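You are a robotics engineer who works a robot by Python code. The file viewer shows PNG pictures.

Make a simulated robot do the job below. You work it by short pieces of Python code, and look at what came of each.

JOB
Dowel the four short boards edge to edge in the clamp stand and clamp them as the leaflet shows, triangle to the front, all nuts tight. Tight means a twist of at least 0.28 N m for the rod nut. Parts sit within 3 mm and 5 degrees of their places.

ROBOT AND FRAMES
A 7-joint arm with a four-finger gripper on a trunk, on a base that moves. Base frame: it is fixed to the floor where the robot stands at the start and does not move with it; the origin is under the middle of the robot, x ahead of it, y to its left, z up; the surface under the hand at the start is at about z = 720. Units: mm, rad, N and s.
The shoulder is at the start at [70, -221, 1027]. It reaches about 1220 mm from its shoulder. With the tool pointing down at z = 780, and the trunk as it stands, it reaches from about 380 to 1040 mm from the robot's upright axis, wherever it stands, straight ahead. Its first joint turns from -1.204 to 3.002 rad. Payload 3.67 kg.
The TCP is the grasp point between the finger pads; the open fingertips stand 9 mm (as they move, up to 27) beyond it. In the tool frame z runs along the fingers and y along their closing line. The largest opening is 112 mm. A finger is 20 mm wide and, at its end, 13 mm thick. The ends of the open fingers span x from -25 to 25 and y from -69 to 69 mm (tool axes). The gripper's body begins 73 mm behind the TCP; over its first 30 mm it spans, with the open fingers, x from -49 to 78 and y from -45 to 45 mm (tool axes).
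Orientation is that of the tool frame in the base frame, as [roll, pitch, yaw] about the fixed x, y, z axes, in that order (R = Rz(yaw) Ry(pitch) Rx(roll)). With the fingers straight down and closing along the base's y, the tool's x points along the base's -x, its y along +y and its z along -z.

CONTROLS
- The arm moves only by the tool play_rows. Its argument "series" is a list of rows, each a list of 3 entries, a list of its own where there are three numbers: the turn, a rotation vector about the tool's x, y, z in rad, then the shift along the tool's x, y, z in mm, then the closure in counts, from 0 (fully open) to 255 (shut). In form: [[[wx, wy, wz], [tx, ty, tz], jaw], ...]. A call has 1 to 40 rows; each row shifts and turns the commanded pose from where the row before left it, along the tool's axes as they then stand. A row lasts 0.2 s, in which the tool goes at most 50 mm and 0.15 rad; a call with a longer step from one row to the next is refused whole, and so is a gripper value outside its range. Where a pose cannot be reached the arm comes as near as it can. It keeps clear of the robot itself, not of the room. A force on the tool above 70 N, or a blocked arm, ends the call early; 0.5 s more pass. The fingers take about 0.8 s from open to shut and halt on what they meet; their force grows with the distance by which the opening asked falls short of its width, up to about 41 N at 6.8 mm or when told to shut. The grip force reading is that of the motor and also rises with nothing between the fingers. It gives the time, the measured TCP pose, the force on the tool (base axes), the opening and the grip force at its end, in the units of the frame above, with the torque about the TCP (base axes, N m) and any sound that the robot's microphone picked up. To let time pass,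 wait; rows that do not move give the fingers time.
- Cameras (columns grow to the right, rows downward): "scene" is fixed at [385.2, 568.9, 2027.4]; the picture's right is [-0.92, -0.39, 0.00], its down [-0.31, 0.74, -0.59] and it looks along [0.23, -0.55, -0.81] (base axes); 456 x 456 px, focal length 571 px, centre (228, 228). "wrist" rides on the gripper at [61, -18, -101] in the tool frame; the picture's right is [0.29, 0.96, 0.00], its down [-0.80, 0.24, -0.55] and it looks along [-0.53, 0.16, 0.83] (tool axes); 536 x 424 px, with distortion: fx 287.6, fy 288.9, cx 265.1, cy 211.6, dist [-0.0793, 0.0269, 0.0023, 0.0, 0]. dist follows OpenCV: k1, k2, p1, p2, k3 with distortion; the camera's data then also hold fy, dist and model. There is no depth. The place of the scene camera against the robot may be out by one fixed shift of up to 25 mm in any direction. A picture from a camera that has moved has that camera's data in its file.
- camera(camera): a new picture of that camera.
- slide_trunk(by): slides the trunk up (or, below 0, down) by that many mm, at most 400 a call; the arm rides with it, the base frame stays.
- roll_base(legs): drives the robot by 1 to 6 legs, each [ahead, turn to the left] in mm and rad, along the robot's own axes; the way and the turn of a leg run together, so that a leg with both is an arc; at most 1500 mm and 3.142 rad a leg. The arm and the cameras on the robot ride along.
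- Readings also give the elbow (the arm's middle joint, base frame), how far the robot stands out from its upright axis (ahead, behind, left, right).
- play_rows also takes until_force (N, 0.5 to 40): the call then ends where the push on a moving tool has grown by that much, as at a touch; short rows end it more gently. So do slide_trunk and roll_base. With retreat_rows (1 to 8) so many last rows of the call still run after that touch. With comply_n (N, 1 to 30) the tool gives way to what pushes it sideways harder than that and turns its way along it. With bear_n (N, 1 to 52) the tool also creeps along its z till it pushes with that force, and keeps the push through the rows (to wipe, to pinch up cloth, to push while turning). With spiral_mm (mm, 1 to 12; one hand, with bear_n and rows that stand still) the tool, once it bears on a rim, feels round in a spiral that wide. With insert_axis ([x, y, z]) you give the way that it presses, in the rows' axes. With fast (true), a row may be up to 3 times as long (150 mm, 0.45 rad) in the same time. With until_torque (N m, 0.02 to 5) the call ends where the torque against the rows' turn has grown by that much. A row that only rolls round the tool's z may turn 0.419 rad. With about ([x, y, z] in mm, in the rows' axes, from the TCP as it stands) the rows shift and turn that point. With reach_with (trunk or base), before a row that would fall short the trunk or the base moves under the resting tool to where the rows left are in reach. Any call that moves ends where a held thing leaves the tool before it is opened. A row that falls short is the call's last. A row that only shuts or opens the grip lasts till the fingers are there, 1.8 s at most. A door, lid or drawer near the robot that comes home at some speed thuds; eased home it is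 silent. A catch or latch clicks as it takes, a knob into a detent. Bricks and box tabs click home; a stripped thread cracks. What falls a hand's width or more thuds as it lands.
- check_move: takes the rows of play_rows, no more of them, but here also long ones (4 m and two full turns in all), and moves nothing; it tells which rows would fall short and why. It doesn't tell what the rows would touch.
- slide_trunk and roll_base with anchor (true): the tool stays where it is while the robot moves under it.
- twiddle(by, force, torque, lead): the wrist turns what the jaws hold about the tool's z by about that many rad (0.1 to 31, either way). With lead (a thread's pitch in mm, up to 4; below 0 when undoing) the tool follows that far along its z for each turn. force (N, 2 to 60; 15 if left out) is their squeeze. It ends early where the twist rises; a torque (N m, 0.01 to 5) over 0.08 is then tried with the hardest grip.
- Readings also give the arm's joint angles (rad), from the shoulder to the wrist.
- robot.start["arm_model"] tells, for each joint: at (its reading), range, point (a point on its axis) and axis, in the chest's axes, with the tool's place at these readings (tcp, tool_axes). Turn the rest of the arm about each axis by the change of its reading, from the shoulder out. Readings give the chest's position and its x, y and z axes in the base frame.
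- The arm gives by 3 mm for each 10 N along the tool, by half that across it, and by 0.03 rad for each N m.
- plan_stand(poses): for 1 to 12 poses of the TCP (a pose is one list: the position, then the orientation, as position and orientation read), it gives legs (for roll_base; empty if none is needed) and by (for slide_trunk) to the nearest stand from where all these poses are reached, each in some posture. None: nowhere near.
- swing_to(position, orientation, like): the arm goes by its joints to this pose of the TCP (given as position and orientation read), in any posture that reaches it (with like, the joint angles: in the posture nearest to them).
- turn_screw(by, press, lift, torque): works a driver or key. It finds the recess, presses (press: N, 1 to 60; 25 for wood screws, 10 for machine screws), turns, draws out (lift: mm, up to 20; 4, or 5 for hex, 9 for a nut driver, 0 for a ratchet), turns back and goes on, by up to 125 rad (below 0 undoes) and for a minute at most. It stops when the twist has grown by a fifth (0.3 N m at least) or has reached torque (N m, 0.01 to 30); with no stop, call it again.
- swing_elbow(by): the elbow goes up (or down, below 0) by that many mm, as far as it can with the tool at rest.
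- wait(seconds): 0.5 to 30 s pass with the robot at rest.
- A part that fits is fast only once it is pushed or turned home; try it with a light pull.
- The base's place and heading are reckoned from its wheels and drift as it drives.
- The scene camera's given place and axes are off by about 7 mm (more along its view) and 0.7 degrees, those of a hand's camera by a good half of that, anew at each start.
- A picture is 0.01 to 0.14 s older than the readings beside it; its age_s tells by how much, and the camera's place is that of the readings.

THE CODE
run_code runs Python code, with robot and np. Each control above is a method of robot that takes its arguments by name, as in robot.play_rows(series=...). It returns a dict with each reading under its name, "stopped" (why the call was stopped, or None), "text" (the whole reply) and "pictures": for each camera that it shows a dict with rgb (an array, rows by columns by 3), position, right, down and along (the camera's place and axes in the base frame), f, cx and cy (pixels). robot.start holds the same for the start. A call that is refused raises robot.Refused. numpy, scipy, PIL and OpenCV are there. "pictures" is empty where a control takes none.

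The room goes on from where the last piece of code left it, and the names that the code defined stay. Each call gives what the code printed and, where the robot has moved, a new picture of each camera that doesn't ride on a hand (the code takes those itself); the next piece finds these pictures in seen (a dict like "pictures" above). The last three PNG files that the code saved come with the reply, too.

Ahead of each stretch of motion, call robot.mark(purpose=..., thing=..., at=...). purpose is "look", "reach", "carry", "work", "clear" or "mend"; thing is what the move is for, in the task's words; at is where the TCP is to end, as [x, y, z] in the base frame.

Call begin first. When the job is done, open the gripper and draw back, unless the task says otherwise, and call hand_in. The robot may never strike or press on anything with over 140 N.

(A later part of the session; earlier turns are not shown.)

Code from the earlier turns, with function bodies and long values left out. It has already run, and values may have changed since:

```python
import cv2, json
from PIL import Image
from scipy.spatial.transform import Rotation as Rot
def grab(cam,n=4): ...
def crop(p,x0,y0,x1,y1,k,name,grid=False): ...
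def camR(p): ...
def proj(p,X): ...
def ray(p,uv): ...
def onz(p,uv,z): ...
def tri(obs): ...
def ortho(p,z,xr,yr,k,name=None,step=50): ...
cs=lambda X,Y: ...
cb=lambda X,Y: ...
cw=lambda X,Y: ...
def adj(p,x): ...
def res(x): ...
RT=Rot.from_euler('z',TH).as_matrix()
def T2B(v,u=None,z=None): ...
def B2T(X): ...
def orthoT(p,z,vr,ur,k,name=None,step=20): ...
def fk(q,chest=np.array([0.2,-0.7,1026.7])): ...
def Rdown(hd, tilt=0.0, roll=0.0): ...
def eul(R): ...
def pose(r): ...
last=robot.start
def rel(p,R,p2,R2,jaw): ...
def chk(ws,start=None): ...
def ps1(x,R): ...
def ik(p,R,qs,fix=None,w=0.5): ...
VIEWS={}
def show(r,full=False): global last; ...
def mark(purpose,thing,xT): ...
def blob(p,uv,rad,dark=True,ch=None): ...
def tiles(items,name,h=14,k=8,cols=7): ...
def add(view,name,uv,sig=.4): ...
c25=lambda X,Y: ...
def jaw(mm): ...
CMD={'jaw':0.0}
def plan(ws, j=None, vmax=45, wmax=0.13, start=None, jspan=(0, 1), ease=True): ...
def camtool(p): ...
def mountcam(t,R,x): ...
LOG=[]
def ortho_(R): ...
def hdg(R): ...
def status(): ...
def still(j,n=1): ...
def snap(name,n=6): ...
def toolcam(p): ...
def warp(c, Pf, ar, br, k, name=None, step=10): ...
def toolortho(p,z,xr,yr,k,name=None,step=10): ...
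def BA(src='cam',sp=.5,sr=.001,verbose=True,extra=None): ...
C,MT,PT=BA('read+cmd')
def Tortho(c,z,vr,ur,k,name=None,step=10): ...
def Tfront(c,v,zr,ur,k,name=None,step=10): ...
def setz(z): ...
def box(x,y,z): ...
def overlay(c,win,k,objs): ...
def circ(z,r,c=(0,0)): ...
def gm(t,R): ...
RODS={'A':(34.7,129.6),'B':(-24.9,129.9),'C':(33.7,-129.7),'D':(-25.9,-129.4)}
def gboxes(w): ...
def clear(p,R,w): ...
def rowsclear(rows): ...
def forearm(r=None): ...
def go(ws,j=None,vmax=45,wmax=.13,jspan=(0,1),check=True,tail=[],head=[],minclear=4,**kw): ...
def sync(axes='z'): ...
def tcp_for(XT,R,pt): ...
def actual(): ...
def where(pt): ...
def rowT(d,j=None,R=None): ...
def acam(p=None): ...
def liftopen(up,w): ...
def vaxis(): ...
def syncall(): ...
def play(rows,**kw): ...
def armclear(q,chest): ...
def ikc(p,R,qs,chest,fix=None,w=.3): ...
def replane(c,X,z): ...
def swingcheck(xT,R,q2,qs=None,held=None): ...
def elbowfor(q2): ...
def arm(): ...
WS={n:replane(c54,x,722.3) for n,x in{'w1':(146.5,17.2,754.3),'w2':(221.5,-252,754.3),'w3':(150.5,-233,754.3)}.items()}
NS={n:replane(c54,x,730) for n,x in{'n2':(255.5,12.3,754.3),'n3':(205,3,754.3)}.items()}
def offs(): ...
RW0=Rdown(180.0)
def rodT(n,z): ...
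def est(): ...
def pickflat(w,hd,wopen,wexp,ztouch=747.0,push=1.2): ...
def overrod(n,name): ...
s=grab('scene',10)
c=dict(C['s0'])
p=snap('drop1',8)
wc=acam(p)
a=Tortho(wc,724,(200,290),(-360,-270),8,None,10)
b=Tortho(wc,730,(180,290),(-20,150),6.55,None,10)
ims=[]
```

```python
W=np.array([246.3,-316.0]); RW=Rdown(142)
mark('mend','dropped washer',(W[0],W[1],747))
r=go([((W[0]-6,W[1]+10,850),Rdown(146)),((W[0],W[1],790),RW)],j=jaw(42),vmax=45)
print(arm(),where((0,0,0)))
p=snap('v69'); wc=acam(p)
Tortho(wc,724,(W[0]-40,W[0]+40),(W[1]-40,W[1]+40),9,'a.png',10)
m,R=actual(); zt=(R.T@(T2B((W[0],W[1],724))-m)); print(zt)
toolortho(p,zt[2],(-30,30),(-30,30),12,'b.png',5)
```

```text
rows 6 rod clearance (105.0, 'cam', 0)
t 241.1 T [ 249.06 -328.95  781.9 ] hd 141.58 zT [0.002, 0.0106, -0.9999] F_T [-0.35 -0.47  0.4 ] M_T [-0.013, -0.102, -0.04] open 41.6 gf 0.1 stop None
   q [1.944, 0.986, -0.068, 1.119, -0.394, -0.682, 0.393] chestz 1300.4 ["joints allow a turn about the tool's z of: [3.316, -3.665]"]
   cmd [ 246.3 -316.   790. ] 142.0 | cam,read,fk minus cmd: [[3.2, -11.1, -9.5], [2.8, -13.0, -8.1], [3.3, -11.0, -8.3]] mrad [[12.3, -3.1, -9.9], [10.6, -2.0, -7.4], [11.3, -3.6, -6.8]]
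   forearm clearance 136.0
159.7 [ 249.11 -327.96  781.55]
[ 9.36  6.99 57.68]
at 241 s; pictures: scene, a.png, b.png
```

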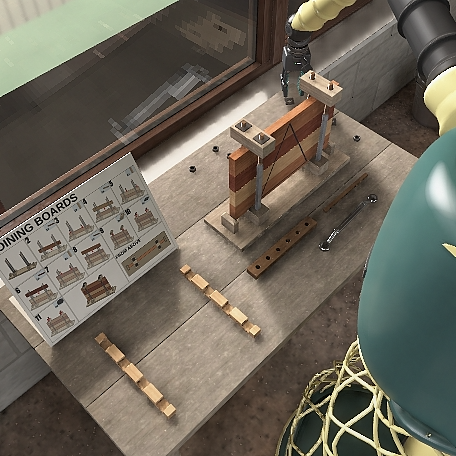

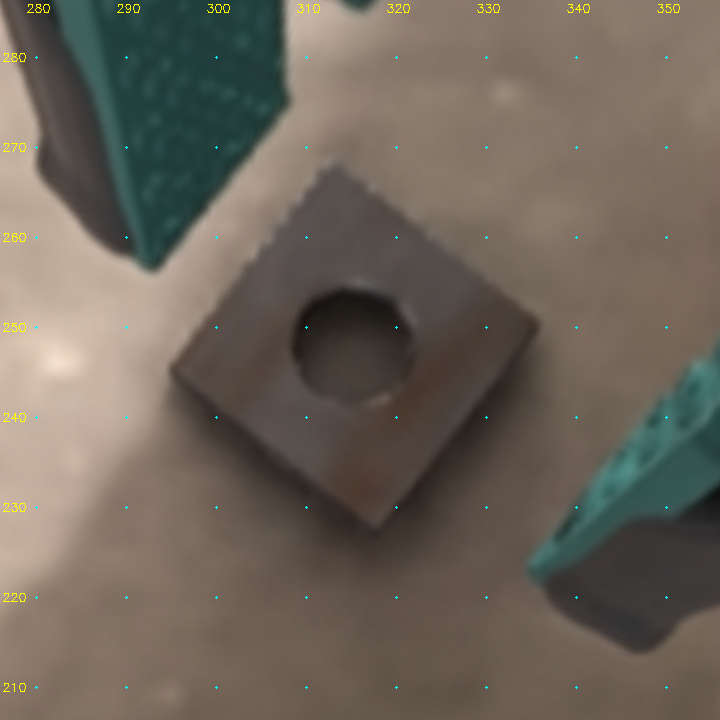

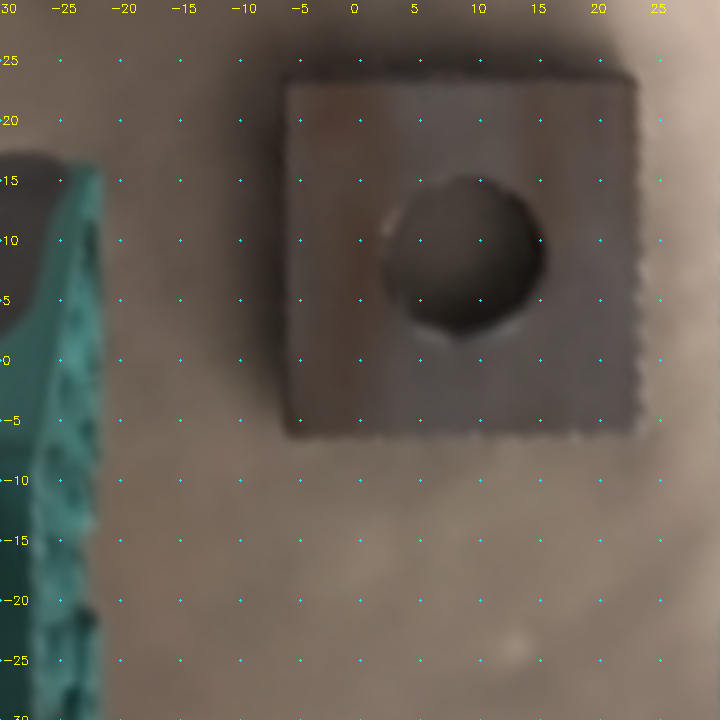

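```python
syncall()
W=np.array([247.9,-315.3])
RW=Rdown(142)
r=go([((W[0],W[1],755),RW)],j=jaw(39),vmax=14)
t=where((0,0,26)); print(t, vaxis())
p=snap('v70'); m,R=actual(); zt=(R.T@(T2B((W[0],W[1],724))-m)); print(zt)
toolortho(p,zt[2],(-30,30),(-30,30),12,'b.png',5)
```

```text
rows 4 rod clearance (183.9, 'cam', 3)
t 242.4 T [ 245.78 -307.74  759.8 ] hd 142.38 zT [-0.0071, 0.0022, -1.0] F_T [0.09 0.58 0.1 ] M_T [-0.035, 0.007, -0.03] open 39.3 gf 0.1 stop None
   q [1.887, 0.963, -0.045, 1.122, -0.382, -0.654, 0.398] chestz 1298.7 ["joints allow a turn about the tool's z of: [3.316, -3.665]"]
   cmd [ 247.9 -315.3  755. ] 142.0 | cam,read,fk minus cmd: [[-2.4, 9.3, 3.6], [-2.1, 7.6, 4.8], [-3.9, 6.9, 4.9]] mrad [[-0.1, 7.1, 4.1], [2.2, 7.1, 6.6], [-1.2, 4.7, 6.5]]
   forearm clearance 113.2
[ 244.75 -307.57  733.6 ] [-2.242424933910567e-16, 8.821110663861547e-17, 1.0000000000000002]
[-7.27 -4.16 35.58]
at 242 s; pictures: scene, b.png
```

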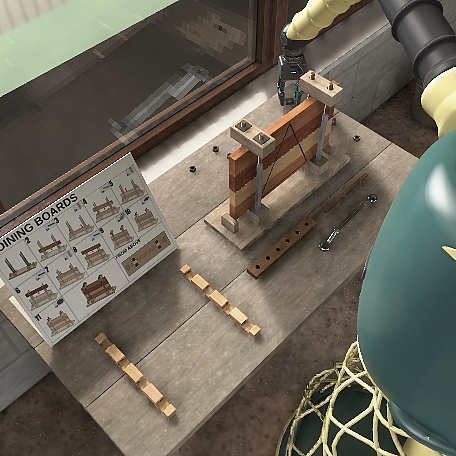

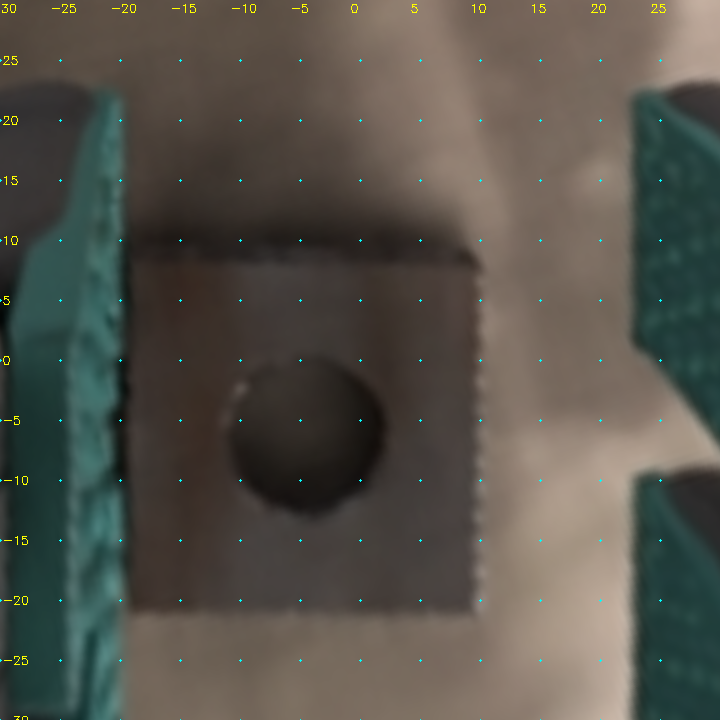

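```python
syncall()
r=go([((W[0]-0.5,W[1],756),RW)],j=jaw(39),vmax=6,check=False)
t=where((0,0,26)); print(t)
p=snap('v71'); m,R=actual(); zt=(R.T@(T2B((W[0],W[1],724))-m)); print(zt)
toolortho(p,zt[2],(-30,30),(-30,30),12,'b.png',5)
```

```text
rows 2 rod clearance (178.1, 'cam', 0)
t 243.9 T [ 248.14 -319.73  754.6 ] hd 141.69 zT [-0.0011, -0.0062, -1.0] F_T [-0.43 -0.28  0.1 ] M_T [0.006, 0.013, -0.01] open 39.3 gf 0.0 stop None
   q [1.843, 0.976, -0.016, 1.073, -0.365, -0.668, 0.379] chestz 1300.4 ["joints allow a turn about the tool's z of: [3.316, -3.665]"]
   cmd [ 247.4 -315.3  756. ] 142.0 | cam,read,fk minus cmd: [[-0.4, -3.0, -0.9], [0.7, -4.4, -1.4], [-0.5, -5.4, 0.9]] mrad [[-3.9, 0.6, -5.7], [-6.3, 1.1, -5.4], [-6.7, -0.3, -6.1]]
   forearm clearance 112.2
[ 247.19 -319.89  729.54]
[ 2.3   4.07 31.51]
at 244 s; pictures: scene, b.png
```

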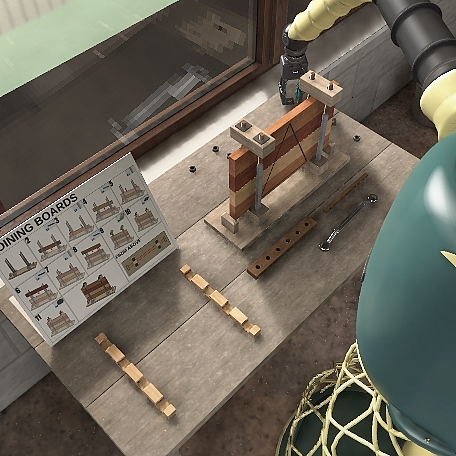

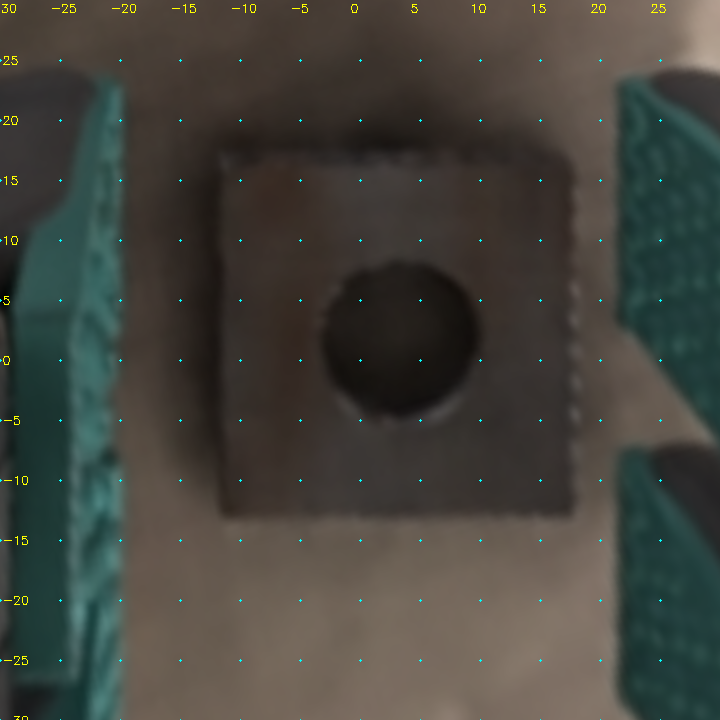

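```python
j=CMD['jaw']
r=play([[[0,0,0],[1.2,2.0,1.5],j]]+[rowT((0,0,-2))]*7,until_force=4)
sync(); print(where((0,0,26)))
p=snap('v72'); m,R=actual(); zt=(R.T@(T2B((W[0],W[1],724))-m)); print(zt)
toolortho(p,24.0,(-30,30),(-30,30),12,'b.png',5)
r=robot.wait(seconds=.5) if False else None
print(last['force'],last['moment'])
```

```text
t 245.7 T [ 248.15 -316.81  747.  ] hd 141.81 zT [0.0005, -0.0075, -1.0] F_T [ 0.34 -0.3  -0.1 ] M_T [-0.026, 0.011, 0.01] open 39.3 gf 0.1 stop stopped in row 6: the force on the tool changed by as much as was asked; the commanded pose now lies on the row's line, as far along as the tool got
   q [1.819, 0.97, -0.002, 1.065, -0.356, -0.665, 0.375] chestz 1300.3 ["joints allow a turn about the tool's z of: [3.316, -3.665]", "stopped in row 6: the force on the tool changed by as much as was asked; the commanded pose now lies on the row's line, as far along as the tool got"]
   cmd [ 247.69 -312.99  740.5 ] 142.0 | cam,read,fk minus cmd: [[0.7, -2.4, 7.5], [0.5, -3.8, 6.5], [-0.4, -3.1, 8.5]] mrad [[-6.3, 0.4, -4.3], [-7.5, -0.5, -3.4], [-5.8, 2.3, -2.8]]
   synced [ 247.69 -312.99  747.92]
[ 247.68 -316.49  722.02]
[ 0.56  1.05 24.02]
[0.2, -0.4, -0.1] [-0.02, 0.02, 0.01]
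at 246 s; pictures: scene, b.png
```

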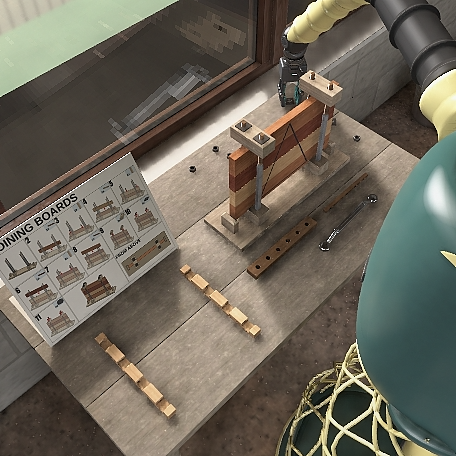

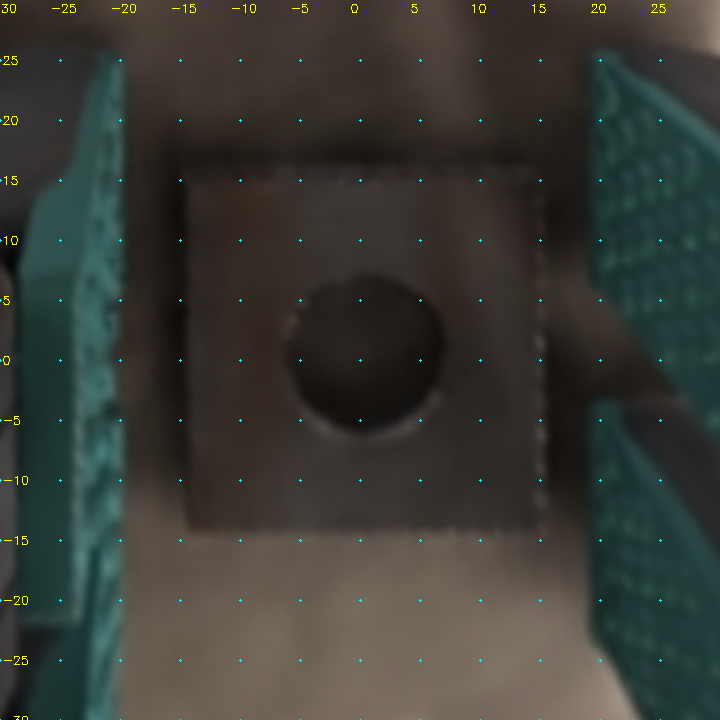

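```python
r=play([[[0,0,0],[0,0,2.2],jaw(35)]]+still(255))
p=snap('v73'); 
a=toolortho(p,24.0,(-30,30),(-30,30),10,None,5); b=toolortho(VIEWS['v67'],24.0,(-30,30),(-30,30),10,None,5)
Image.fromarray(np.hstack([a,b])).save('b.png')
```

```text
t 246.3 T [ 248.   -316.98  746.9 ] hd 141.69 zT [0.0059, -0.0118, -0.9999] F_T [ 1.69 -0.72  2.  ] M_T [0.074, -0.024, -0.01] open 29.9 gf 41.1 stop None
   q [1.817, 0.97, -0.002, 1.065, -0.354, -0.654, 0.375] chestz 1300.1 ["joints allow a turn about the tool's z of: [3.316, -3.665]"]
   cmd [ 247.69 -312.99  745.72] 142.0 | cam,read,fk minus cmd: [[-0.1, -3.3, 1.7], [0.3, -4.0, 1.2], [1.8, -2.1, 3.5]] mrad [[-10.9, -6.1, -7.5], [-11.8, -6.0, -5.4], [-10.1, -7.4, -4.3]]
at 246 s; pictures: scene, b.png
```

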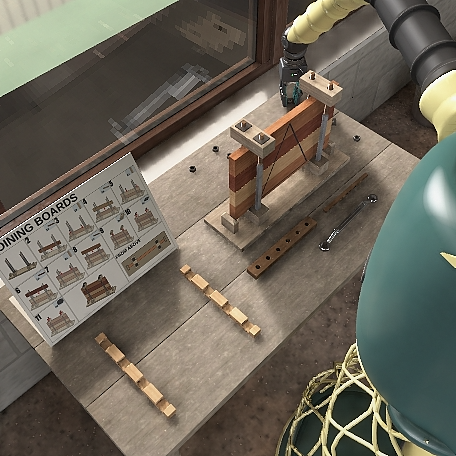

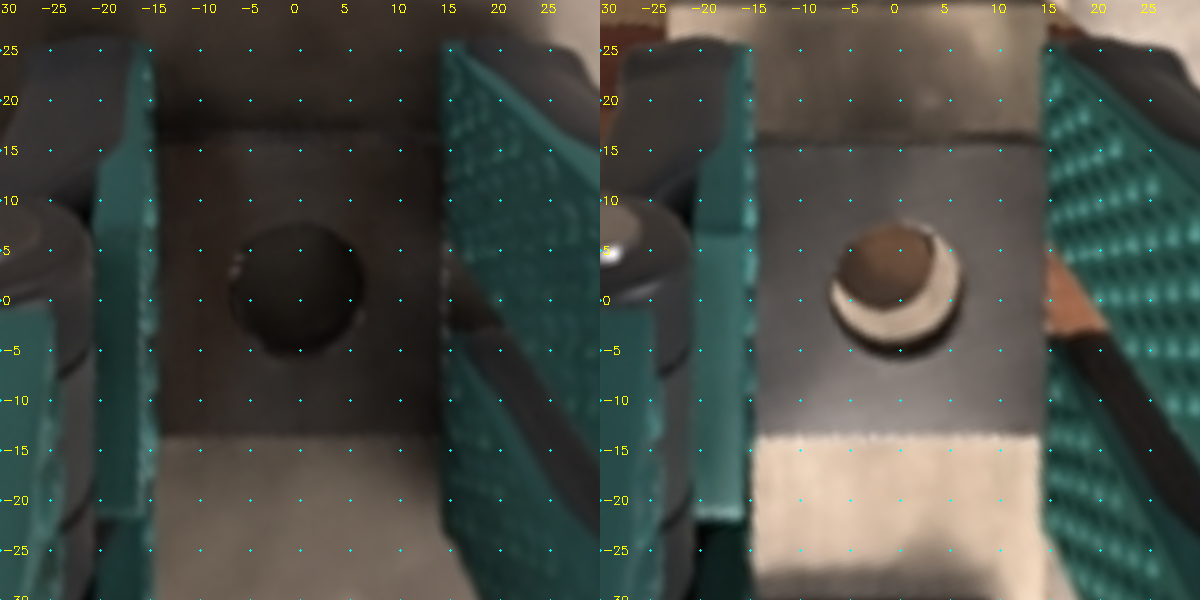

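```python
tC=tcp_for(rodT('C',1066),RW0,(1.0,-0.1,28))
mark('carry','square washer',tcp_for(rodT('C',1044),RW0,(1.0,-0.1,28)))
r=play([rowT((0,0,4)),rowT((0,0,10)),rowT((0,0,16)),rowT((0,0,12))])
p=snap('v74'); 
a=toolortho(p,24.0,(-30,30),(-30,30),10,None,5); b=toolortho(VIEWS['v67'],24.0,(-30,30),(-30,30),10,None,5)
Image.fromarray(np.hstack([a,b])).save('b.png')
```

```text
t 248.1 T [ 247.46 -315.36  785.2 ] hd 141.69 zT [0.0059, -0.0118, -0.9999] F_T [-0.1   1.04  0.7 ] M_T [0.021, -0.024, 0.0] open 29.9 gf 40.9 stop None
   q [1.948, 0.962, -0.094, 1.136, -0.382, -0.663, 0.405] chestz 1300.4 ["joints allow a turn about the tool's z of: [3.316, -3.665]"]
   cmd [ 247.69 -312.99  787.72] 142.0 | cam,read,fk minus cmd: [[1.0, -2.6, -1.2], [-0.2, -2.4, -2.5], [-0.7, -3.2, 0.1]] mrad [[-10.5, -5.7, -7.1], [-11.8, -6.0, -5.4], [-11.2, -5.2, -6.5]]
at 248 s; pictures: scene, b.png
```

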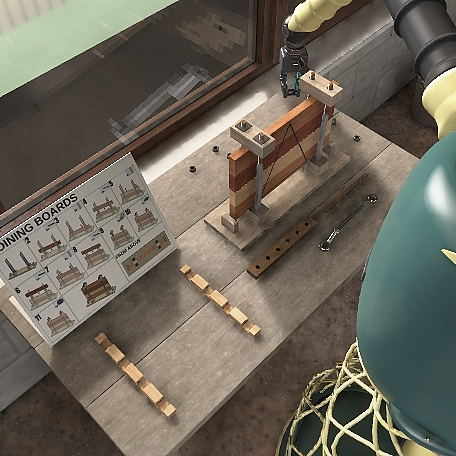

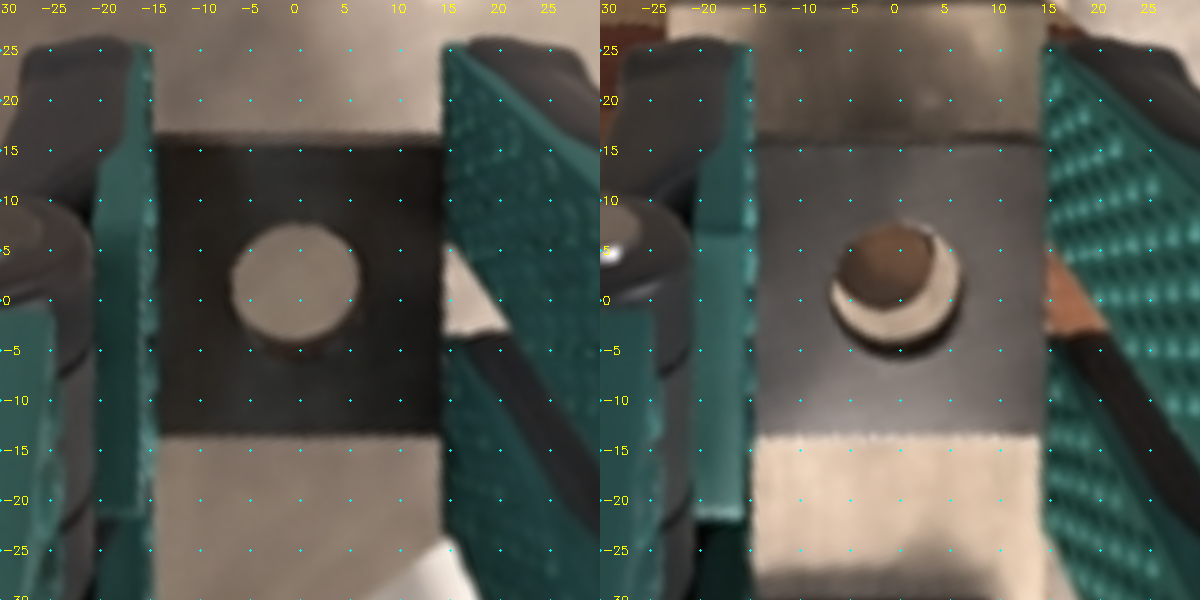

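```python
CMD['R']=Rot.from_rotvec(RT@np.array([-10,-4.5,-3.5])*1e-3).as_matrix()@CMD['R']
CMD['p']=CMD['p']+RT@np.array([0,-1.5,0])
WB=(1.0,-0.1,28)
tC=tcp_for(rodT('C',1068),RW0,WB)
r=go([((200,-270,980),Rdown(156)),((110,-190,1102),Rdown(172)),((tC[0]+10,tC[1]-8,1104),Rdown(179)),(tC,RW0)],vmax=33,minclear=-99)
overrod('C','v75')
```

```text
rows 16 rod clearance (5.0, 'tip', 15)
t 252.6 T [  38.32 -130.88 1097.6 ] hd 180.02 zT [-0.0, 0.0016, -1.0] F_T [-0.09  0.5   0.1 ] M_T [-0.004, 0.009, 0.02] open 29.9 gf 41.0 stop None
   q [2.855, 0.55, -0.628, 2.044, -0.45, -0.574, -0.012] chestz 1298.2 ["joints allow a turn about the tool's z of: [4.363, -3.142]"]
   cmd [  39.3 -129.3 1096. ] 180.0 | cam,read,fk minus cmd: [[1.1, -2.6, 1.2], [-1.0, -1.6, 1.6], [-1.3, -1.4, 2.5]] mrad [[1.7, -1.0, -1.7], [1.6, 0.0, 0.4], [2.8, -2.4, -0.5]]
   forearm clearance 213.1
[  37.65 -131.32 1069.85]
rod in tool [ 0.37  1.8  40.06]
at 253 s; pictures: scene, a.png
```

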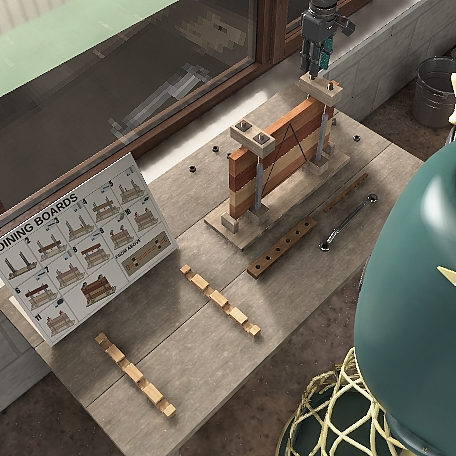

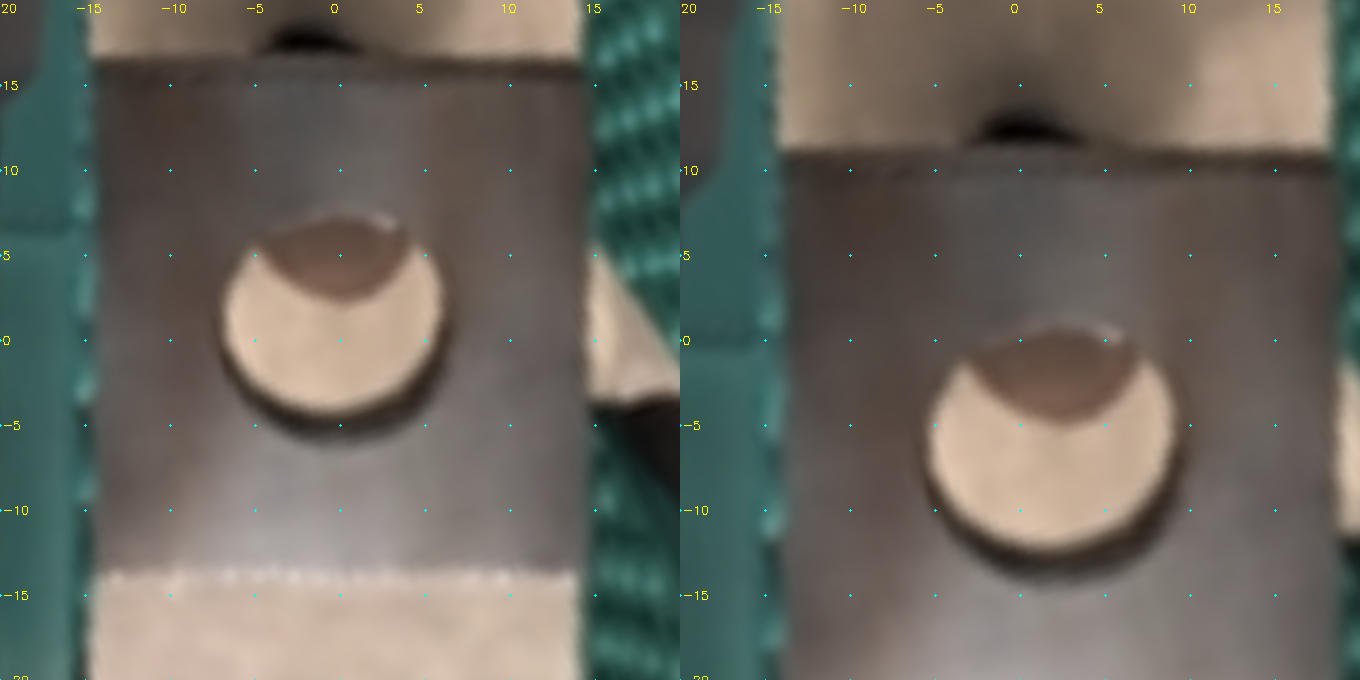

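```python
r=play([[[0,0,0],[-0.4,2.2,4],255],[[0,0,0],[0,0,2.5],255]])
overrod('C','v76')
```

```text
t 254.0 T [  39.13 -130.22 1089.3 ] hd 180.02 zT [-0.0, 0.0036, -1.0] F_T [ 0.41 -0.48 -0.6 ] M_T [0.034, -0.03, -0.03] open 29.9 gf 40.8 stop None
   q [2.84, 0.553, -0.623, 2.046, -0.45, -0.56, -0.009] chestz 1298.2 ["joints allow a turn about the tool's z of: [4.363, -3.142]"]
   cmd [  39.7 -127.1 1089.5] 180.0 | cam,read,fk minus cmd: [[0.4, -3.2, 0.0], [-0.6, -3.1, -0.2], [-1.1, -1.7, 1.2]] mrad [[3.0, 0.1, -3.0], [3.6, 0.0, 0.4], [2.9, -1.2, 0.2]]
[  38.04 -129.99 1061.9 ]
rod in tool [ 0.74  0.47 32.11]
at 254 s; pictures: scene, a.png
```

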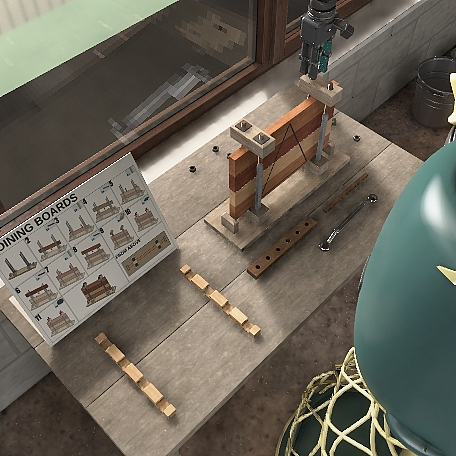

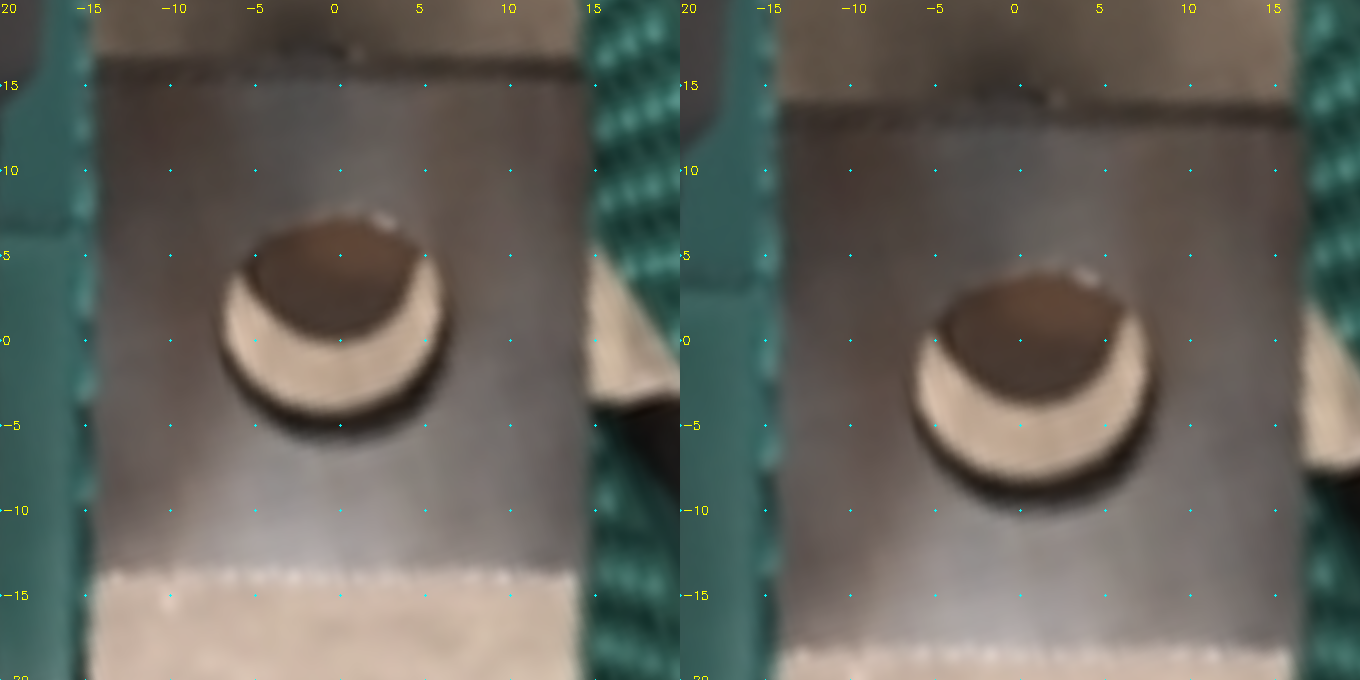

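```python
r=play([[[0,0,0],[0.3,1.2,2],255]]+[rowT((0,0,-2.6))]*8,until_force=6)
sync(); overrod('C','v77')
```

```text
t 256.4 T [  39.96 -127.73 1072.  ] hd 180.02 zT [0.002, 0.0016, -1.0] F_T [ 0.39 -0.7  -0.5 ] M_T [-0.043, -0.028, 0.0] open 29.9 gf 40.5 stop stopped in row 9: the force on the tool changed by as much as was asked; the commanded pose now lies on the row's line, as far along as the tool got
   q [2.806, 0.564, -0.618, 2.049, -0.454, -0.524, -0.003] chestz 1298.1 ["joints allow a turn about the tool's z of: [4.363, -3.316]", "stopped in row 9: the force on the tool changed by as much as was asked; the commanded pose now lies on the row's line, as far along as the tool got"]
   cmd [  39.4 -125.9 1066.7] 180.0 | cam,read,fk minus cmd: [[0.6, -2.2, 5.2], [0.6, -1.8, 5.3], [-1.3, -2.7, 5.4]] mrad [[2.3, -2.4, -1.8], [1.6, -2.0, 0.4], [1.0, -1.1, -1.1]]
   synced [  39.4 -125.9 1072.1]
[  38.24 -128.31 1044.1 ]
rod in tool [ 0.91 -1.16 14.3 ]
at 256 s; pictures: scene, a.png
```

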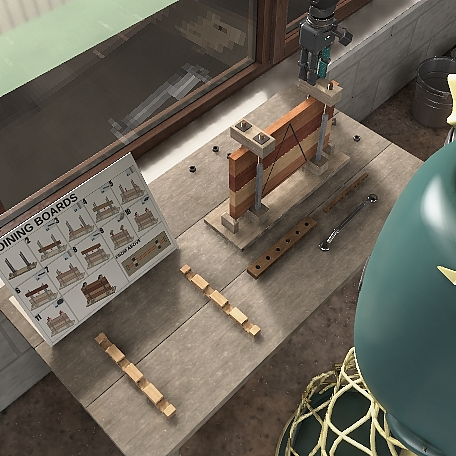

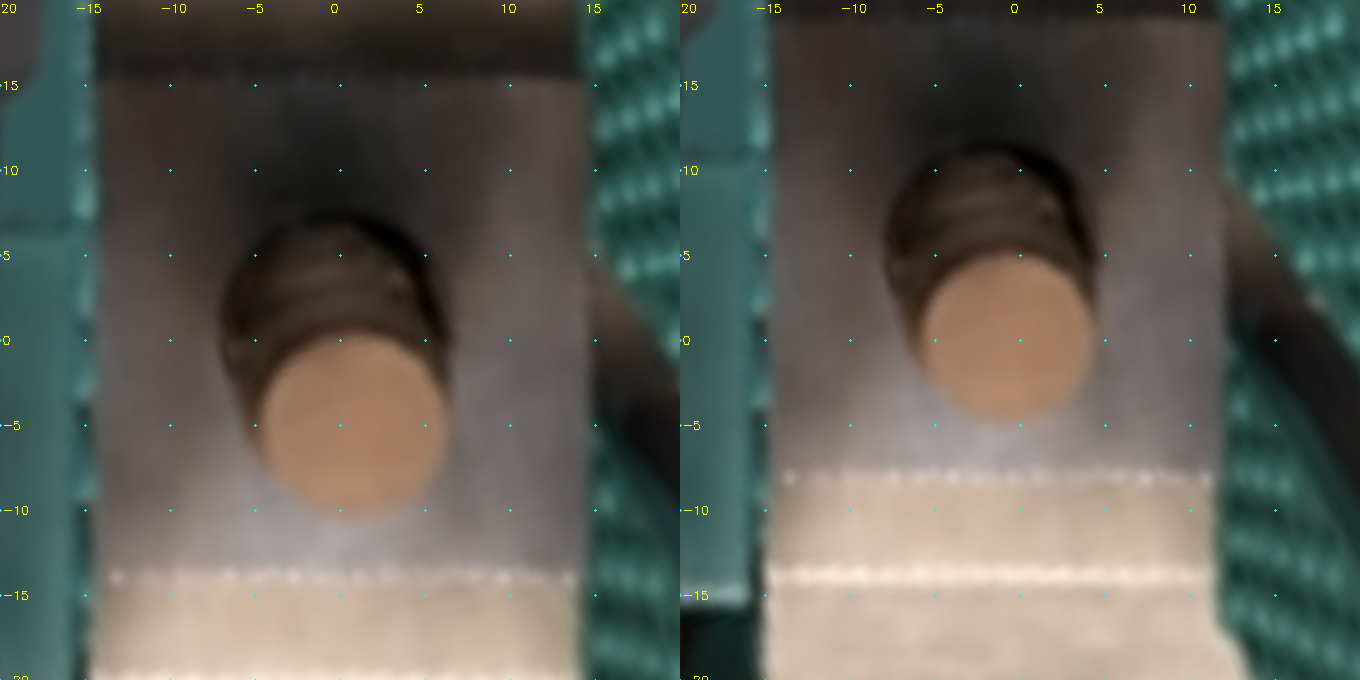

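```python
print('rod C',where((0.1,-0.7,14.3)))
p=VIEWS['v77']; wc=acam(p)
Image.fromarray(cv2.resize(p['rgb'],None,fx=2,fy=2,interpolation=cv2.INTER_CUBIC)).save('a.png')
Tortho(wc,724,(40,120),(-375,-295),9,'b.png',10)
```

```text
rod C [  39.11 -128.94 1057.8 ]
at 256 s; pictures: a.png, b.png
```

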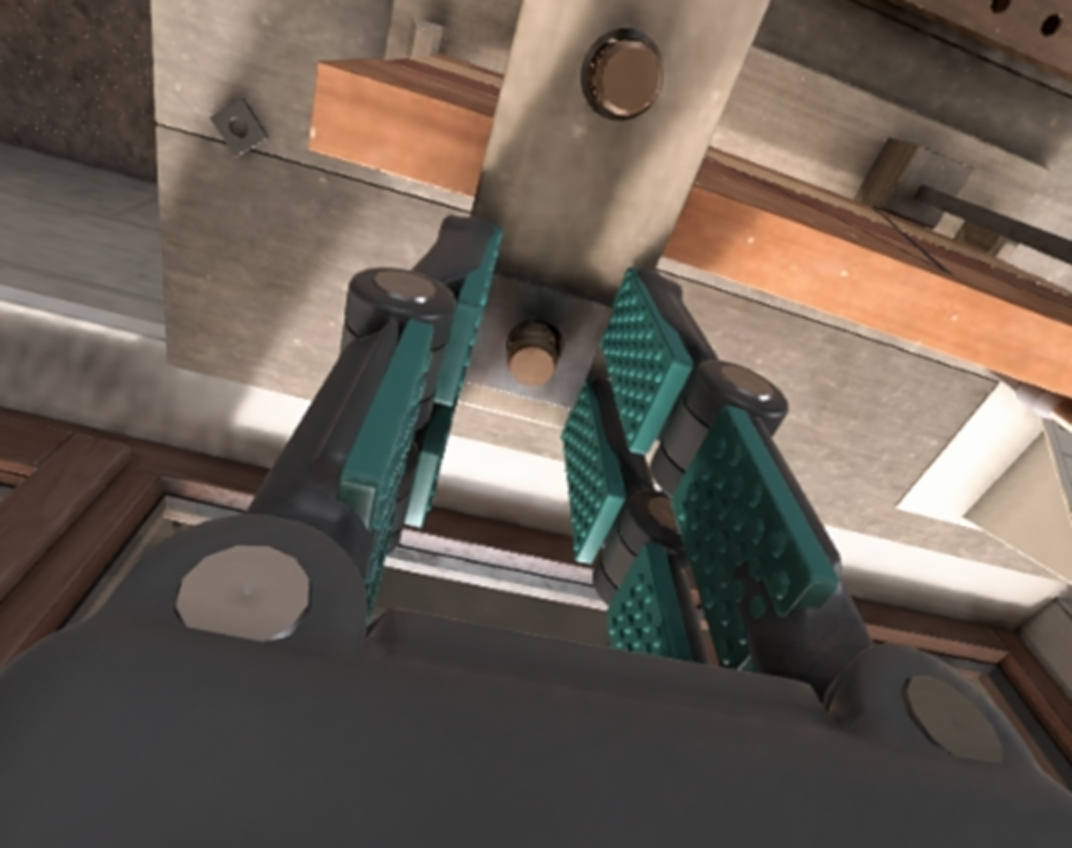

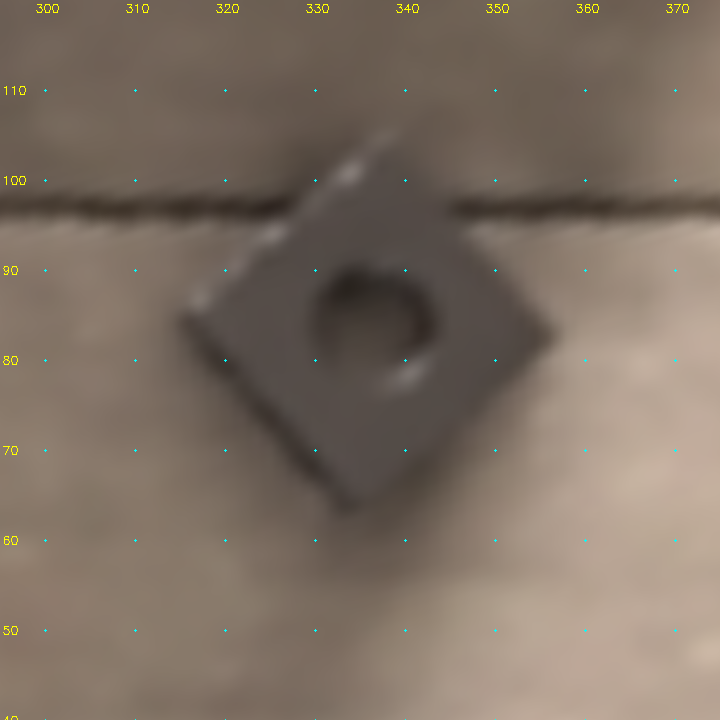

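```python
RODS['C']=np.array([38.9,-129.0])
mark('clear','square washer',(39,-128,1102))
t=liftopen(1,42)
W=np.array([84.2,-336.3]); RW=Rdown(219.5)
mark('reach','square washer',(W[0],W[1],747))
r=go([((t[0],t[1],1100),RW0),((t[0]+8,t[1]-35,1106),Rdown(184)),((70,-280,1040),Rdown(202)),((W[0],W[1],880),Rdown(217)),((W[0],W[1],785),RW)],vmax=42,minclear=-99)
print(arm(),where((0,0,0)))
p=snap('v78'); m,R=actual(); zt=(R.T@(T2B((W[0],W[1],724))-m)); print(zt)
toolortho(p,zt[2],(-30,30),(-30,30),12,'b.png',5)
```

```text
t 257.1 T [  38.88 -127.74 1072.5 ] hd 180.02 zT [-0.0, 0.0016, -1.0] F_T [0.39 0.37 0.6 ] M_T [0.007, -0.019, -0.02] open 42.3 gf 0.5 stop None
   q [2.805, 0.562, -0.616, 2.049, -0.452, -0.525, -0.003] chestz 1298.2 ["joints allow a turn about the tool's z of: [4.363, -3.316]"]
   cmd [  39.4 -125.9 1073.1] 180.0 | cam,read,fk minus cmd: [[0.8, -1.3, -2.3], [-0.5, -1.8, -0.6], [-0.9, -1.4, -0.3]] mrad [[2.5, -1.6, -1.6], [1.6, 0.0, 0.4], [0.6, -0.6, -0.7]]
   synced [  38.73 -127.6  1072.2 ]
rows 13 rod clearance (-6.0, 'tip', 0)
t 261.1 T [  82.57 -334.1   789.6 ] hd 219.45 zT [-0.002, 0.0056, -1.0] F_T [ 1.06 -0.22 -0.2 ] M_T [0.032, 0.002, 0.0] open 42.3 gf 0.2 stop None
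   q [2.367, 1.04, -0.483, 1.585, -0.604, -0.414, -0.841] chestz 1299.1 ["joints allow a turn about the tool's z of: [5.061, -2.443]"]
   cmd [  84.2 -336.3  785. ] 219.5 | cam,read,fk minus cmd: [[1.1, 3.4, 4.0], [-1.6, 2.2, 4.6], [-0.4, 3.3, 4.4]] mrad [[4.1, 0.0, -1.0], [5.6, 2.0, -0.8], [3.8, -0.1, 0.5]]
   forearm clearance 141.9
111.2 [  83.53 -333.59  789.48]
[ 1.36 -2.78 65.47]
at 261 s; pictures: scene, b.png
```

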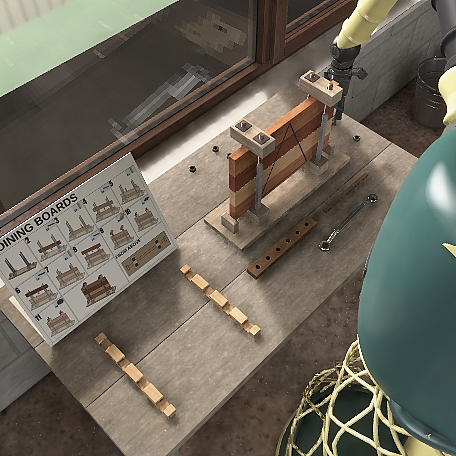

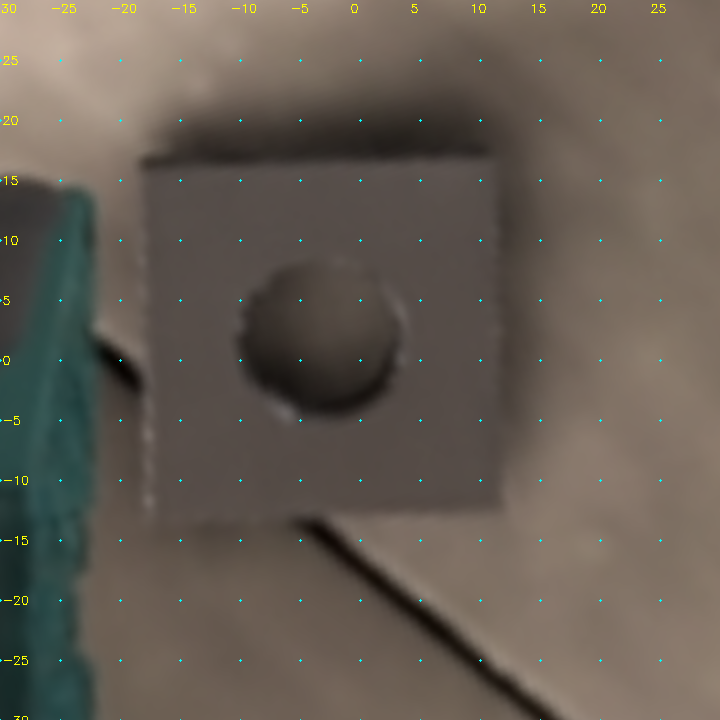

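```python
W=where((1.8,-3.2,65.5))[:2]; print(W); RW=Rdown(221)
o=offs()*.4
r=go([((W[0]+o[0],W[1]+o[1],755),RW)],j=jaw(39),vmax=15)
t=where((0,0,26)); print(t); d=np.clip([W[0]-t[0],W[1]-t[1]],-3,3)*.6
if np.hypot(*d)<2.0:
    r=play([rowT((d[0],d[1],-2))]+[rowT((0,0,-2))]*7,until_force=4); sync()
p=snap('v79'); m,R=actual(); zt=(R.T@(T2B((W[0],W[1],724))-m)); print(zt)
toolortho(p,zt[2],(-30,30),(-30,30),12,'b.png',5)
```

```text
[  84.13 -336.91]
rows 4 rod clearance (144.7, 'ball', 0)
t 263.3 T [  84.4 -338.1  754.7] hd 221.11 zT [-0.0066, 0.003, -1.0] F_T [ 0.21 -0.24  0.3 ] M_T [0.006, 0.013, 0.0] open 39.1 gf 0.1 stop None
   q [2.257, 1.091, -0.384, 1.515, -0.625, -0.422, -0.871] chestz 1299.0 ["joints allow a turn about the tool's z of: [5.061, -2.443]"]
   cmd [  84.4  -337.99  755.  ] 221.0 | cam,read,fk minus cmd: [[2.6, 0.0, -1.2], [0.0, -0.1, -0.3], [0.1, 0.5, 0.9]] mrad [[4.1, 5.3, 0.2], [3.0, 6.6, 2.0], [3.2, 4.4, 2.4]]
   forearm clearance 139.9
[  84.83 -337.93  728.93]
t 265.1 T [  84.88 -337.69  749.2 ] hd 221.0 zT [-0.0051, 0.0043, -1.0] F_T [ 0.22 -0.56  0.5 ] M_T [-0.019, -0.007, -0.02] open 39.1 gf 0.0 stop stopped in row 6: the force on the tool changed by as much as was asked; the commanded pose now lies on the row's line, as far along as the tool got
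   q [2.229, 1.101, -0.361, 1.503, -0.625, -0.419, -0.873] chestz 1297.7 ["joints allow a turn about the tool's z of: [5.061, -2.443]", "stopped in row 6: the force on the tool changed by as much as was asked; the commanded pose now lies on the row's line, as far along as the tool got"]
   cmd [  83.98 -337.38  739.  ] 221.0 | cam,read,fk minus cmd: [[-0.0, 0.5, 8.4], [0.9, -0.3, 10.2], [-1.5, 2.5, 9.1]] mrad [[2.2, 3.3, -1.5], [4.3, 5.1, -0.0], [2.4, 4.0, 0.5]]
   synced [  83.98 -337.38  748.5 ]
[-0.3  -0.58 24.44]
at 265 s; pictures: scene, b.png
```

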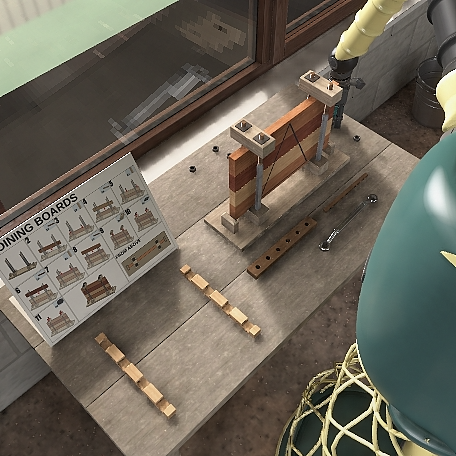

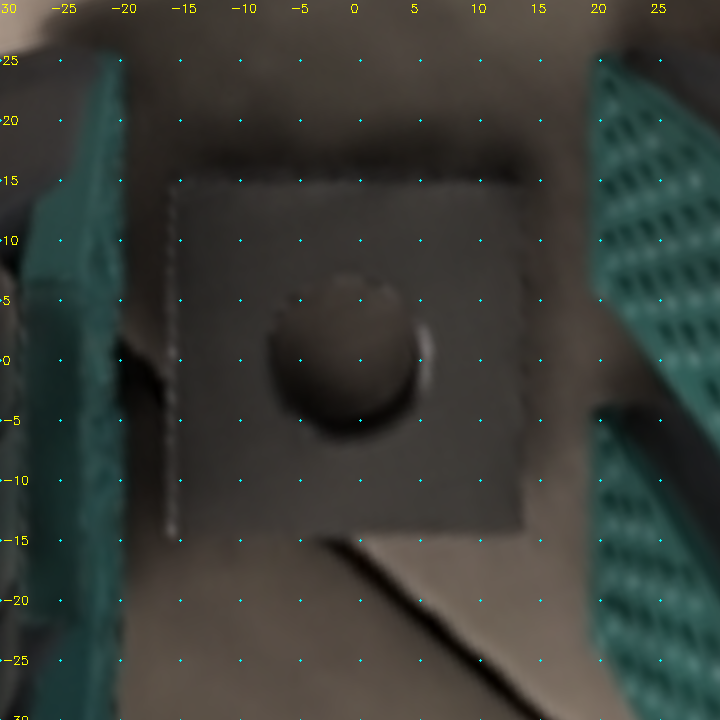

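```python
r=play([[[0,0,0],[0,0,2.6],jaw(35)]]+still(255))
p=snap('v80'); 
a=toolortho(p,24.0,(-30,30),(-30,30),10,None,5); b=toolortho(VIEWS['v74'],24.0,(-30,30),(-30,30),10,None,5)
Image.fromarray(np.hstack([a,b])).save('b.png')
```

```text
t 265.7 T [  84.91 -336.17  747.9 ] hd 220.83 zT [-0.0038, 0.0028, -1.0] F_T [-0.5  -0.63  4.8 ] M_T [0.017, -0.015, -0.01] open 30.1 gf 40.6 stop None
   q [2.22, 1.101, -0.353, 1.497, -0.625, -0.421, -0.871] chestz 1297.8 ["joints allow a turn about the tool's z of: [5.061, -2.443]"]
   cmd [  83.98 -337.38  745.9 ] 221.0 | cam,read,fk minus cmd: [[2.7, 2.7, 1.6], [0.9, 1.2, 2.0], [-0.3, 2.1, 1.4]] mrad [[2.4, 2.8, -3.3], [2.8, 3.8, -3.0], [0.4, 4.1, -1.0]]
at 266 s; pictures: scene, b.png
```

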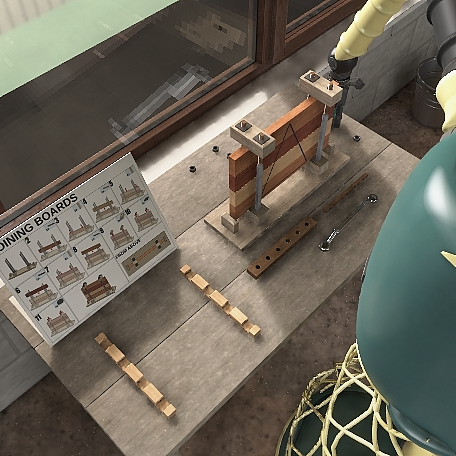

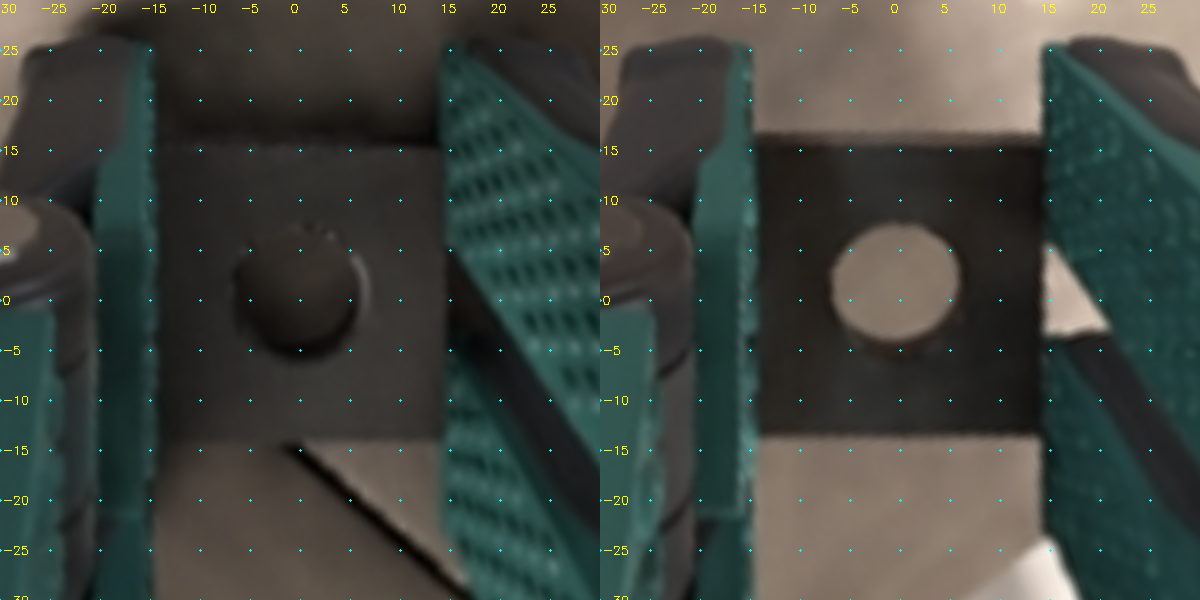

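```python
RODS['D']=np.array([-21.1,-129.1]); WB=(0.5,-0.1,28)
tD=tcp_for(rodT('D',1066),RW0,WB)
mark('carry','square washer',tcp_for(rodT('D',1044),RW0,WB))
t=B2T(CMD['p'])
r=go([((t[0],t[1],775),RW),((t[0]-10,t[1]+10,900),Rdown(212)),((30,-270,1060),Rdown(196)),((tD[0]+8,tD[1]-45,1103),Rdown(183)),((tD[0],tD[1]-6,1102),Rdown(180.3)),(tD,RW0)],vmax=33,minclear=-99)
overrod('D','v81')
```

```text
rows 16 rod clearance (3.0, 'tip', 15)
t 270.0 T [ -20.35 -129.56 1093.2 ] hd 180.19 zT [-0.002, 0.0046, -1.0] F_T [-0.22 -0.52 -0.3 ] M_T [0.004, -0.009, 0.0] open 30.1 gf 40.8 stop None
   q [2.805, 0.398, -0.75, 2.175, -0.087, -0.457, -0.374] chestz 1296.6 ["joints allow a turn about the tool's z of: [4.538, -2.967]"]
   cmd [ -20.6 -129.  1094. ] 180.0 | cam,read,fk minus cmd: [[0.7, -0.5, -1.5], [0.3, -0.6, -0.8], [-0.2, -0.7, 0.2]] mrad [[5.8, 0.9, 2.4], [4.6, 2.0, 3.4], [5.1, 0.9, 5.5]]
   forearm clearance 208.7
[ -21.13 -129.69 1065.41]
rod in tool [ 0.46  0.45 35.61]
at 270 s; pictures: scene, a.png
```

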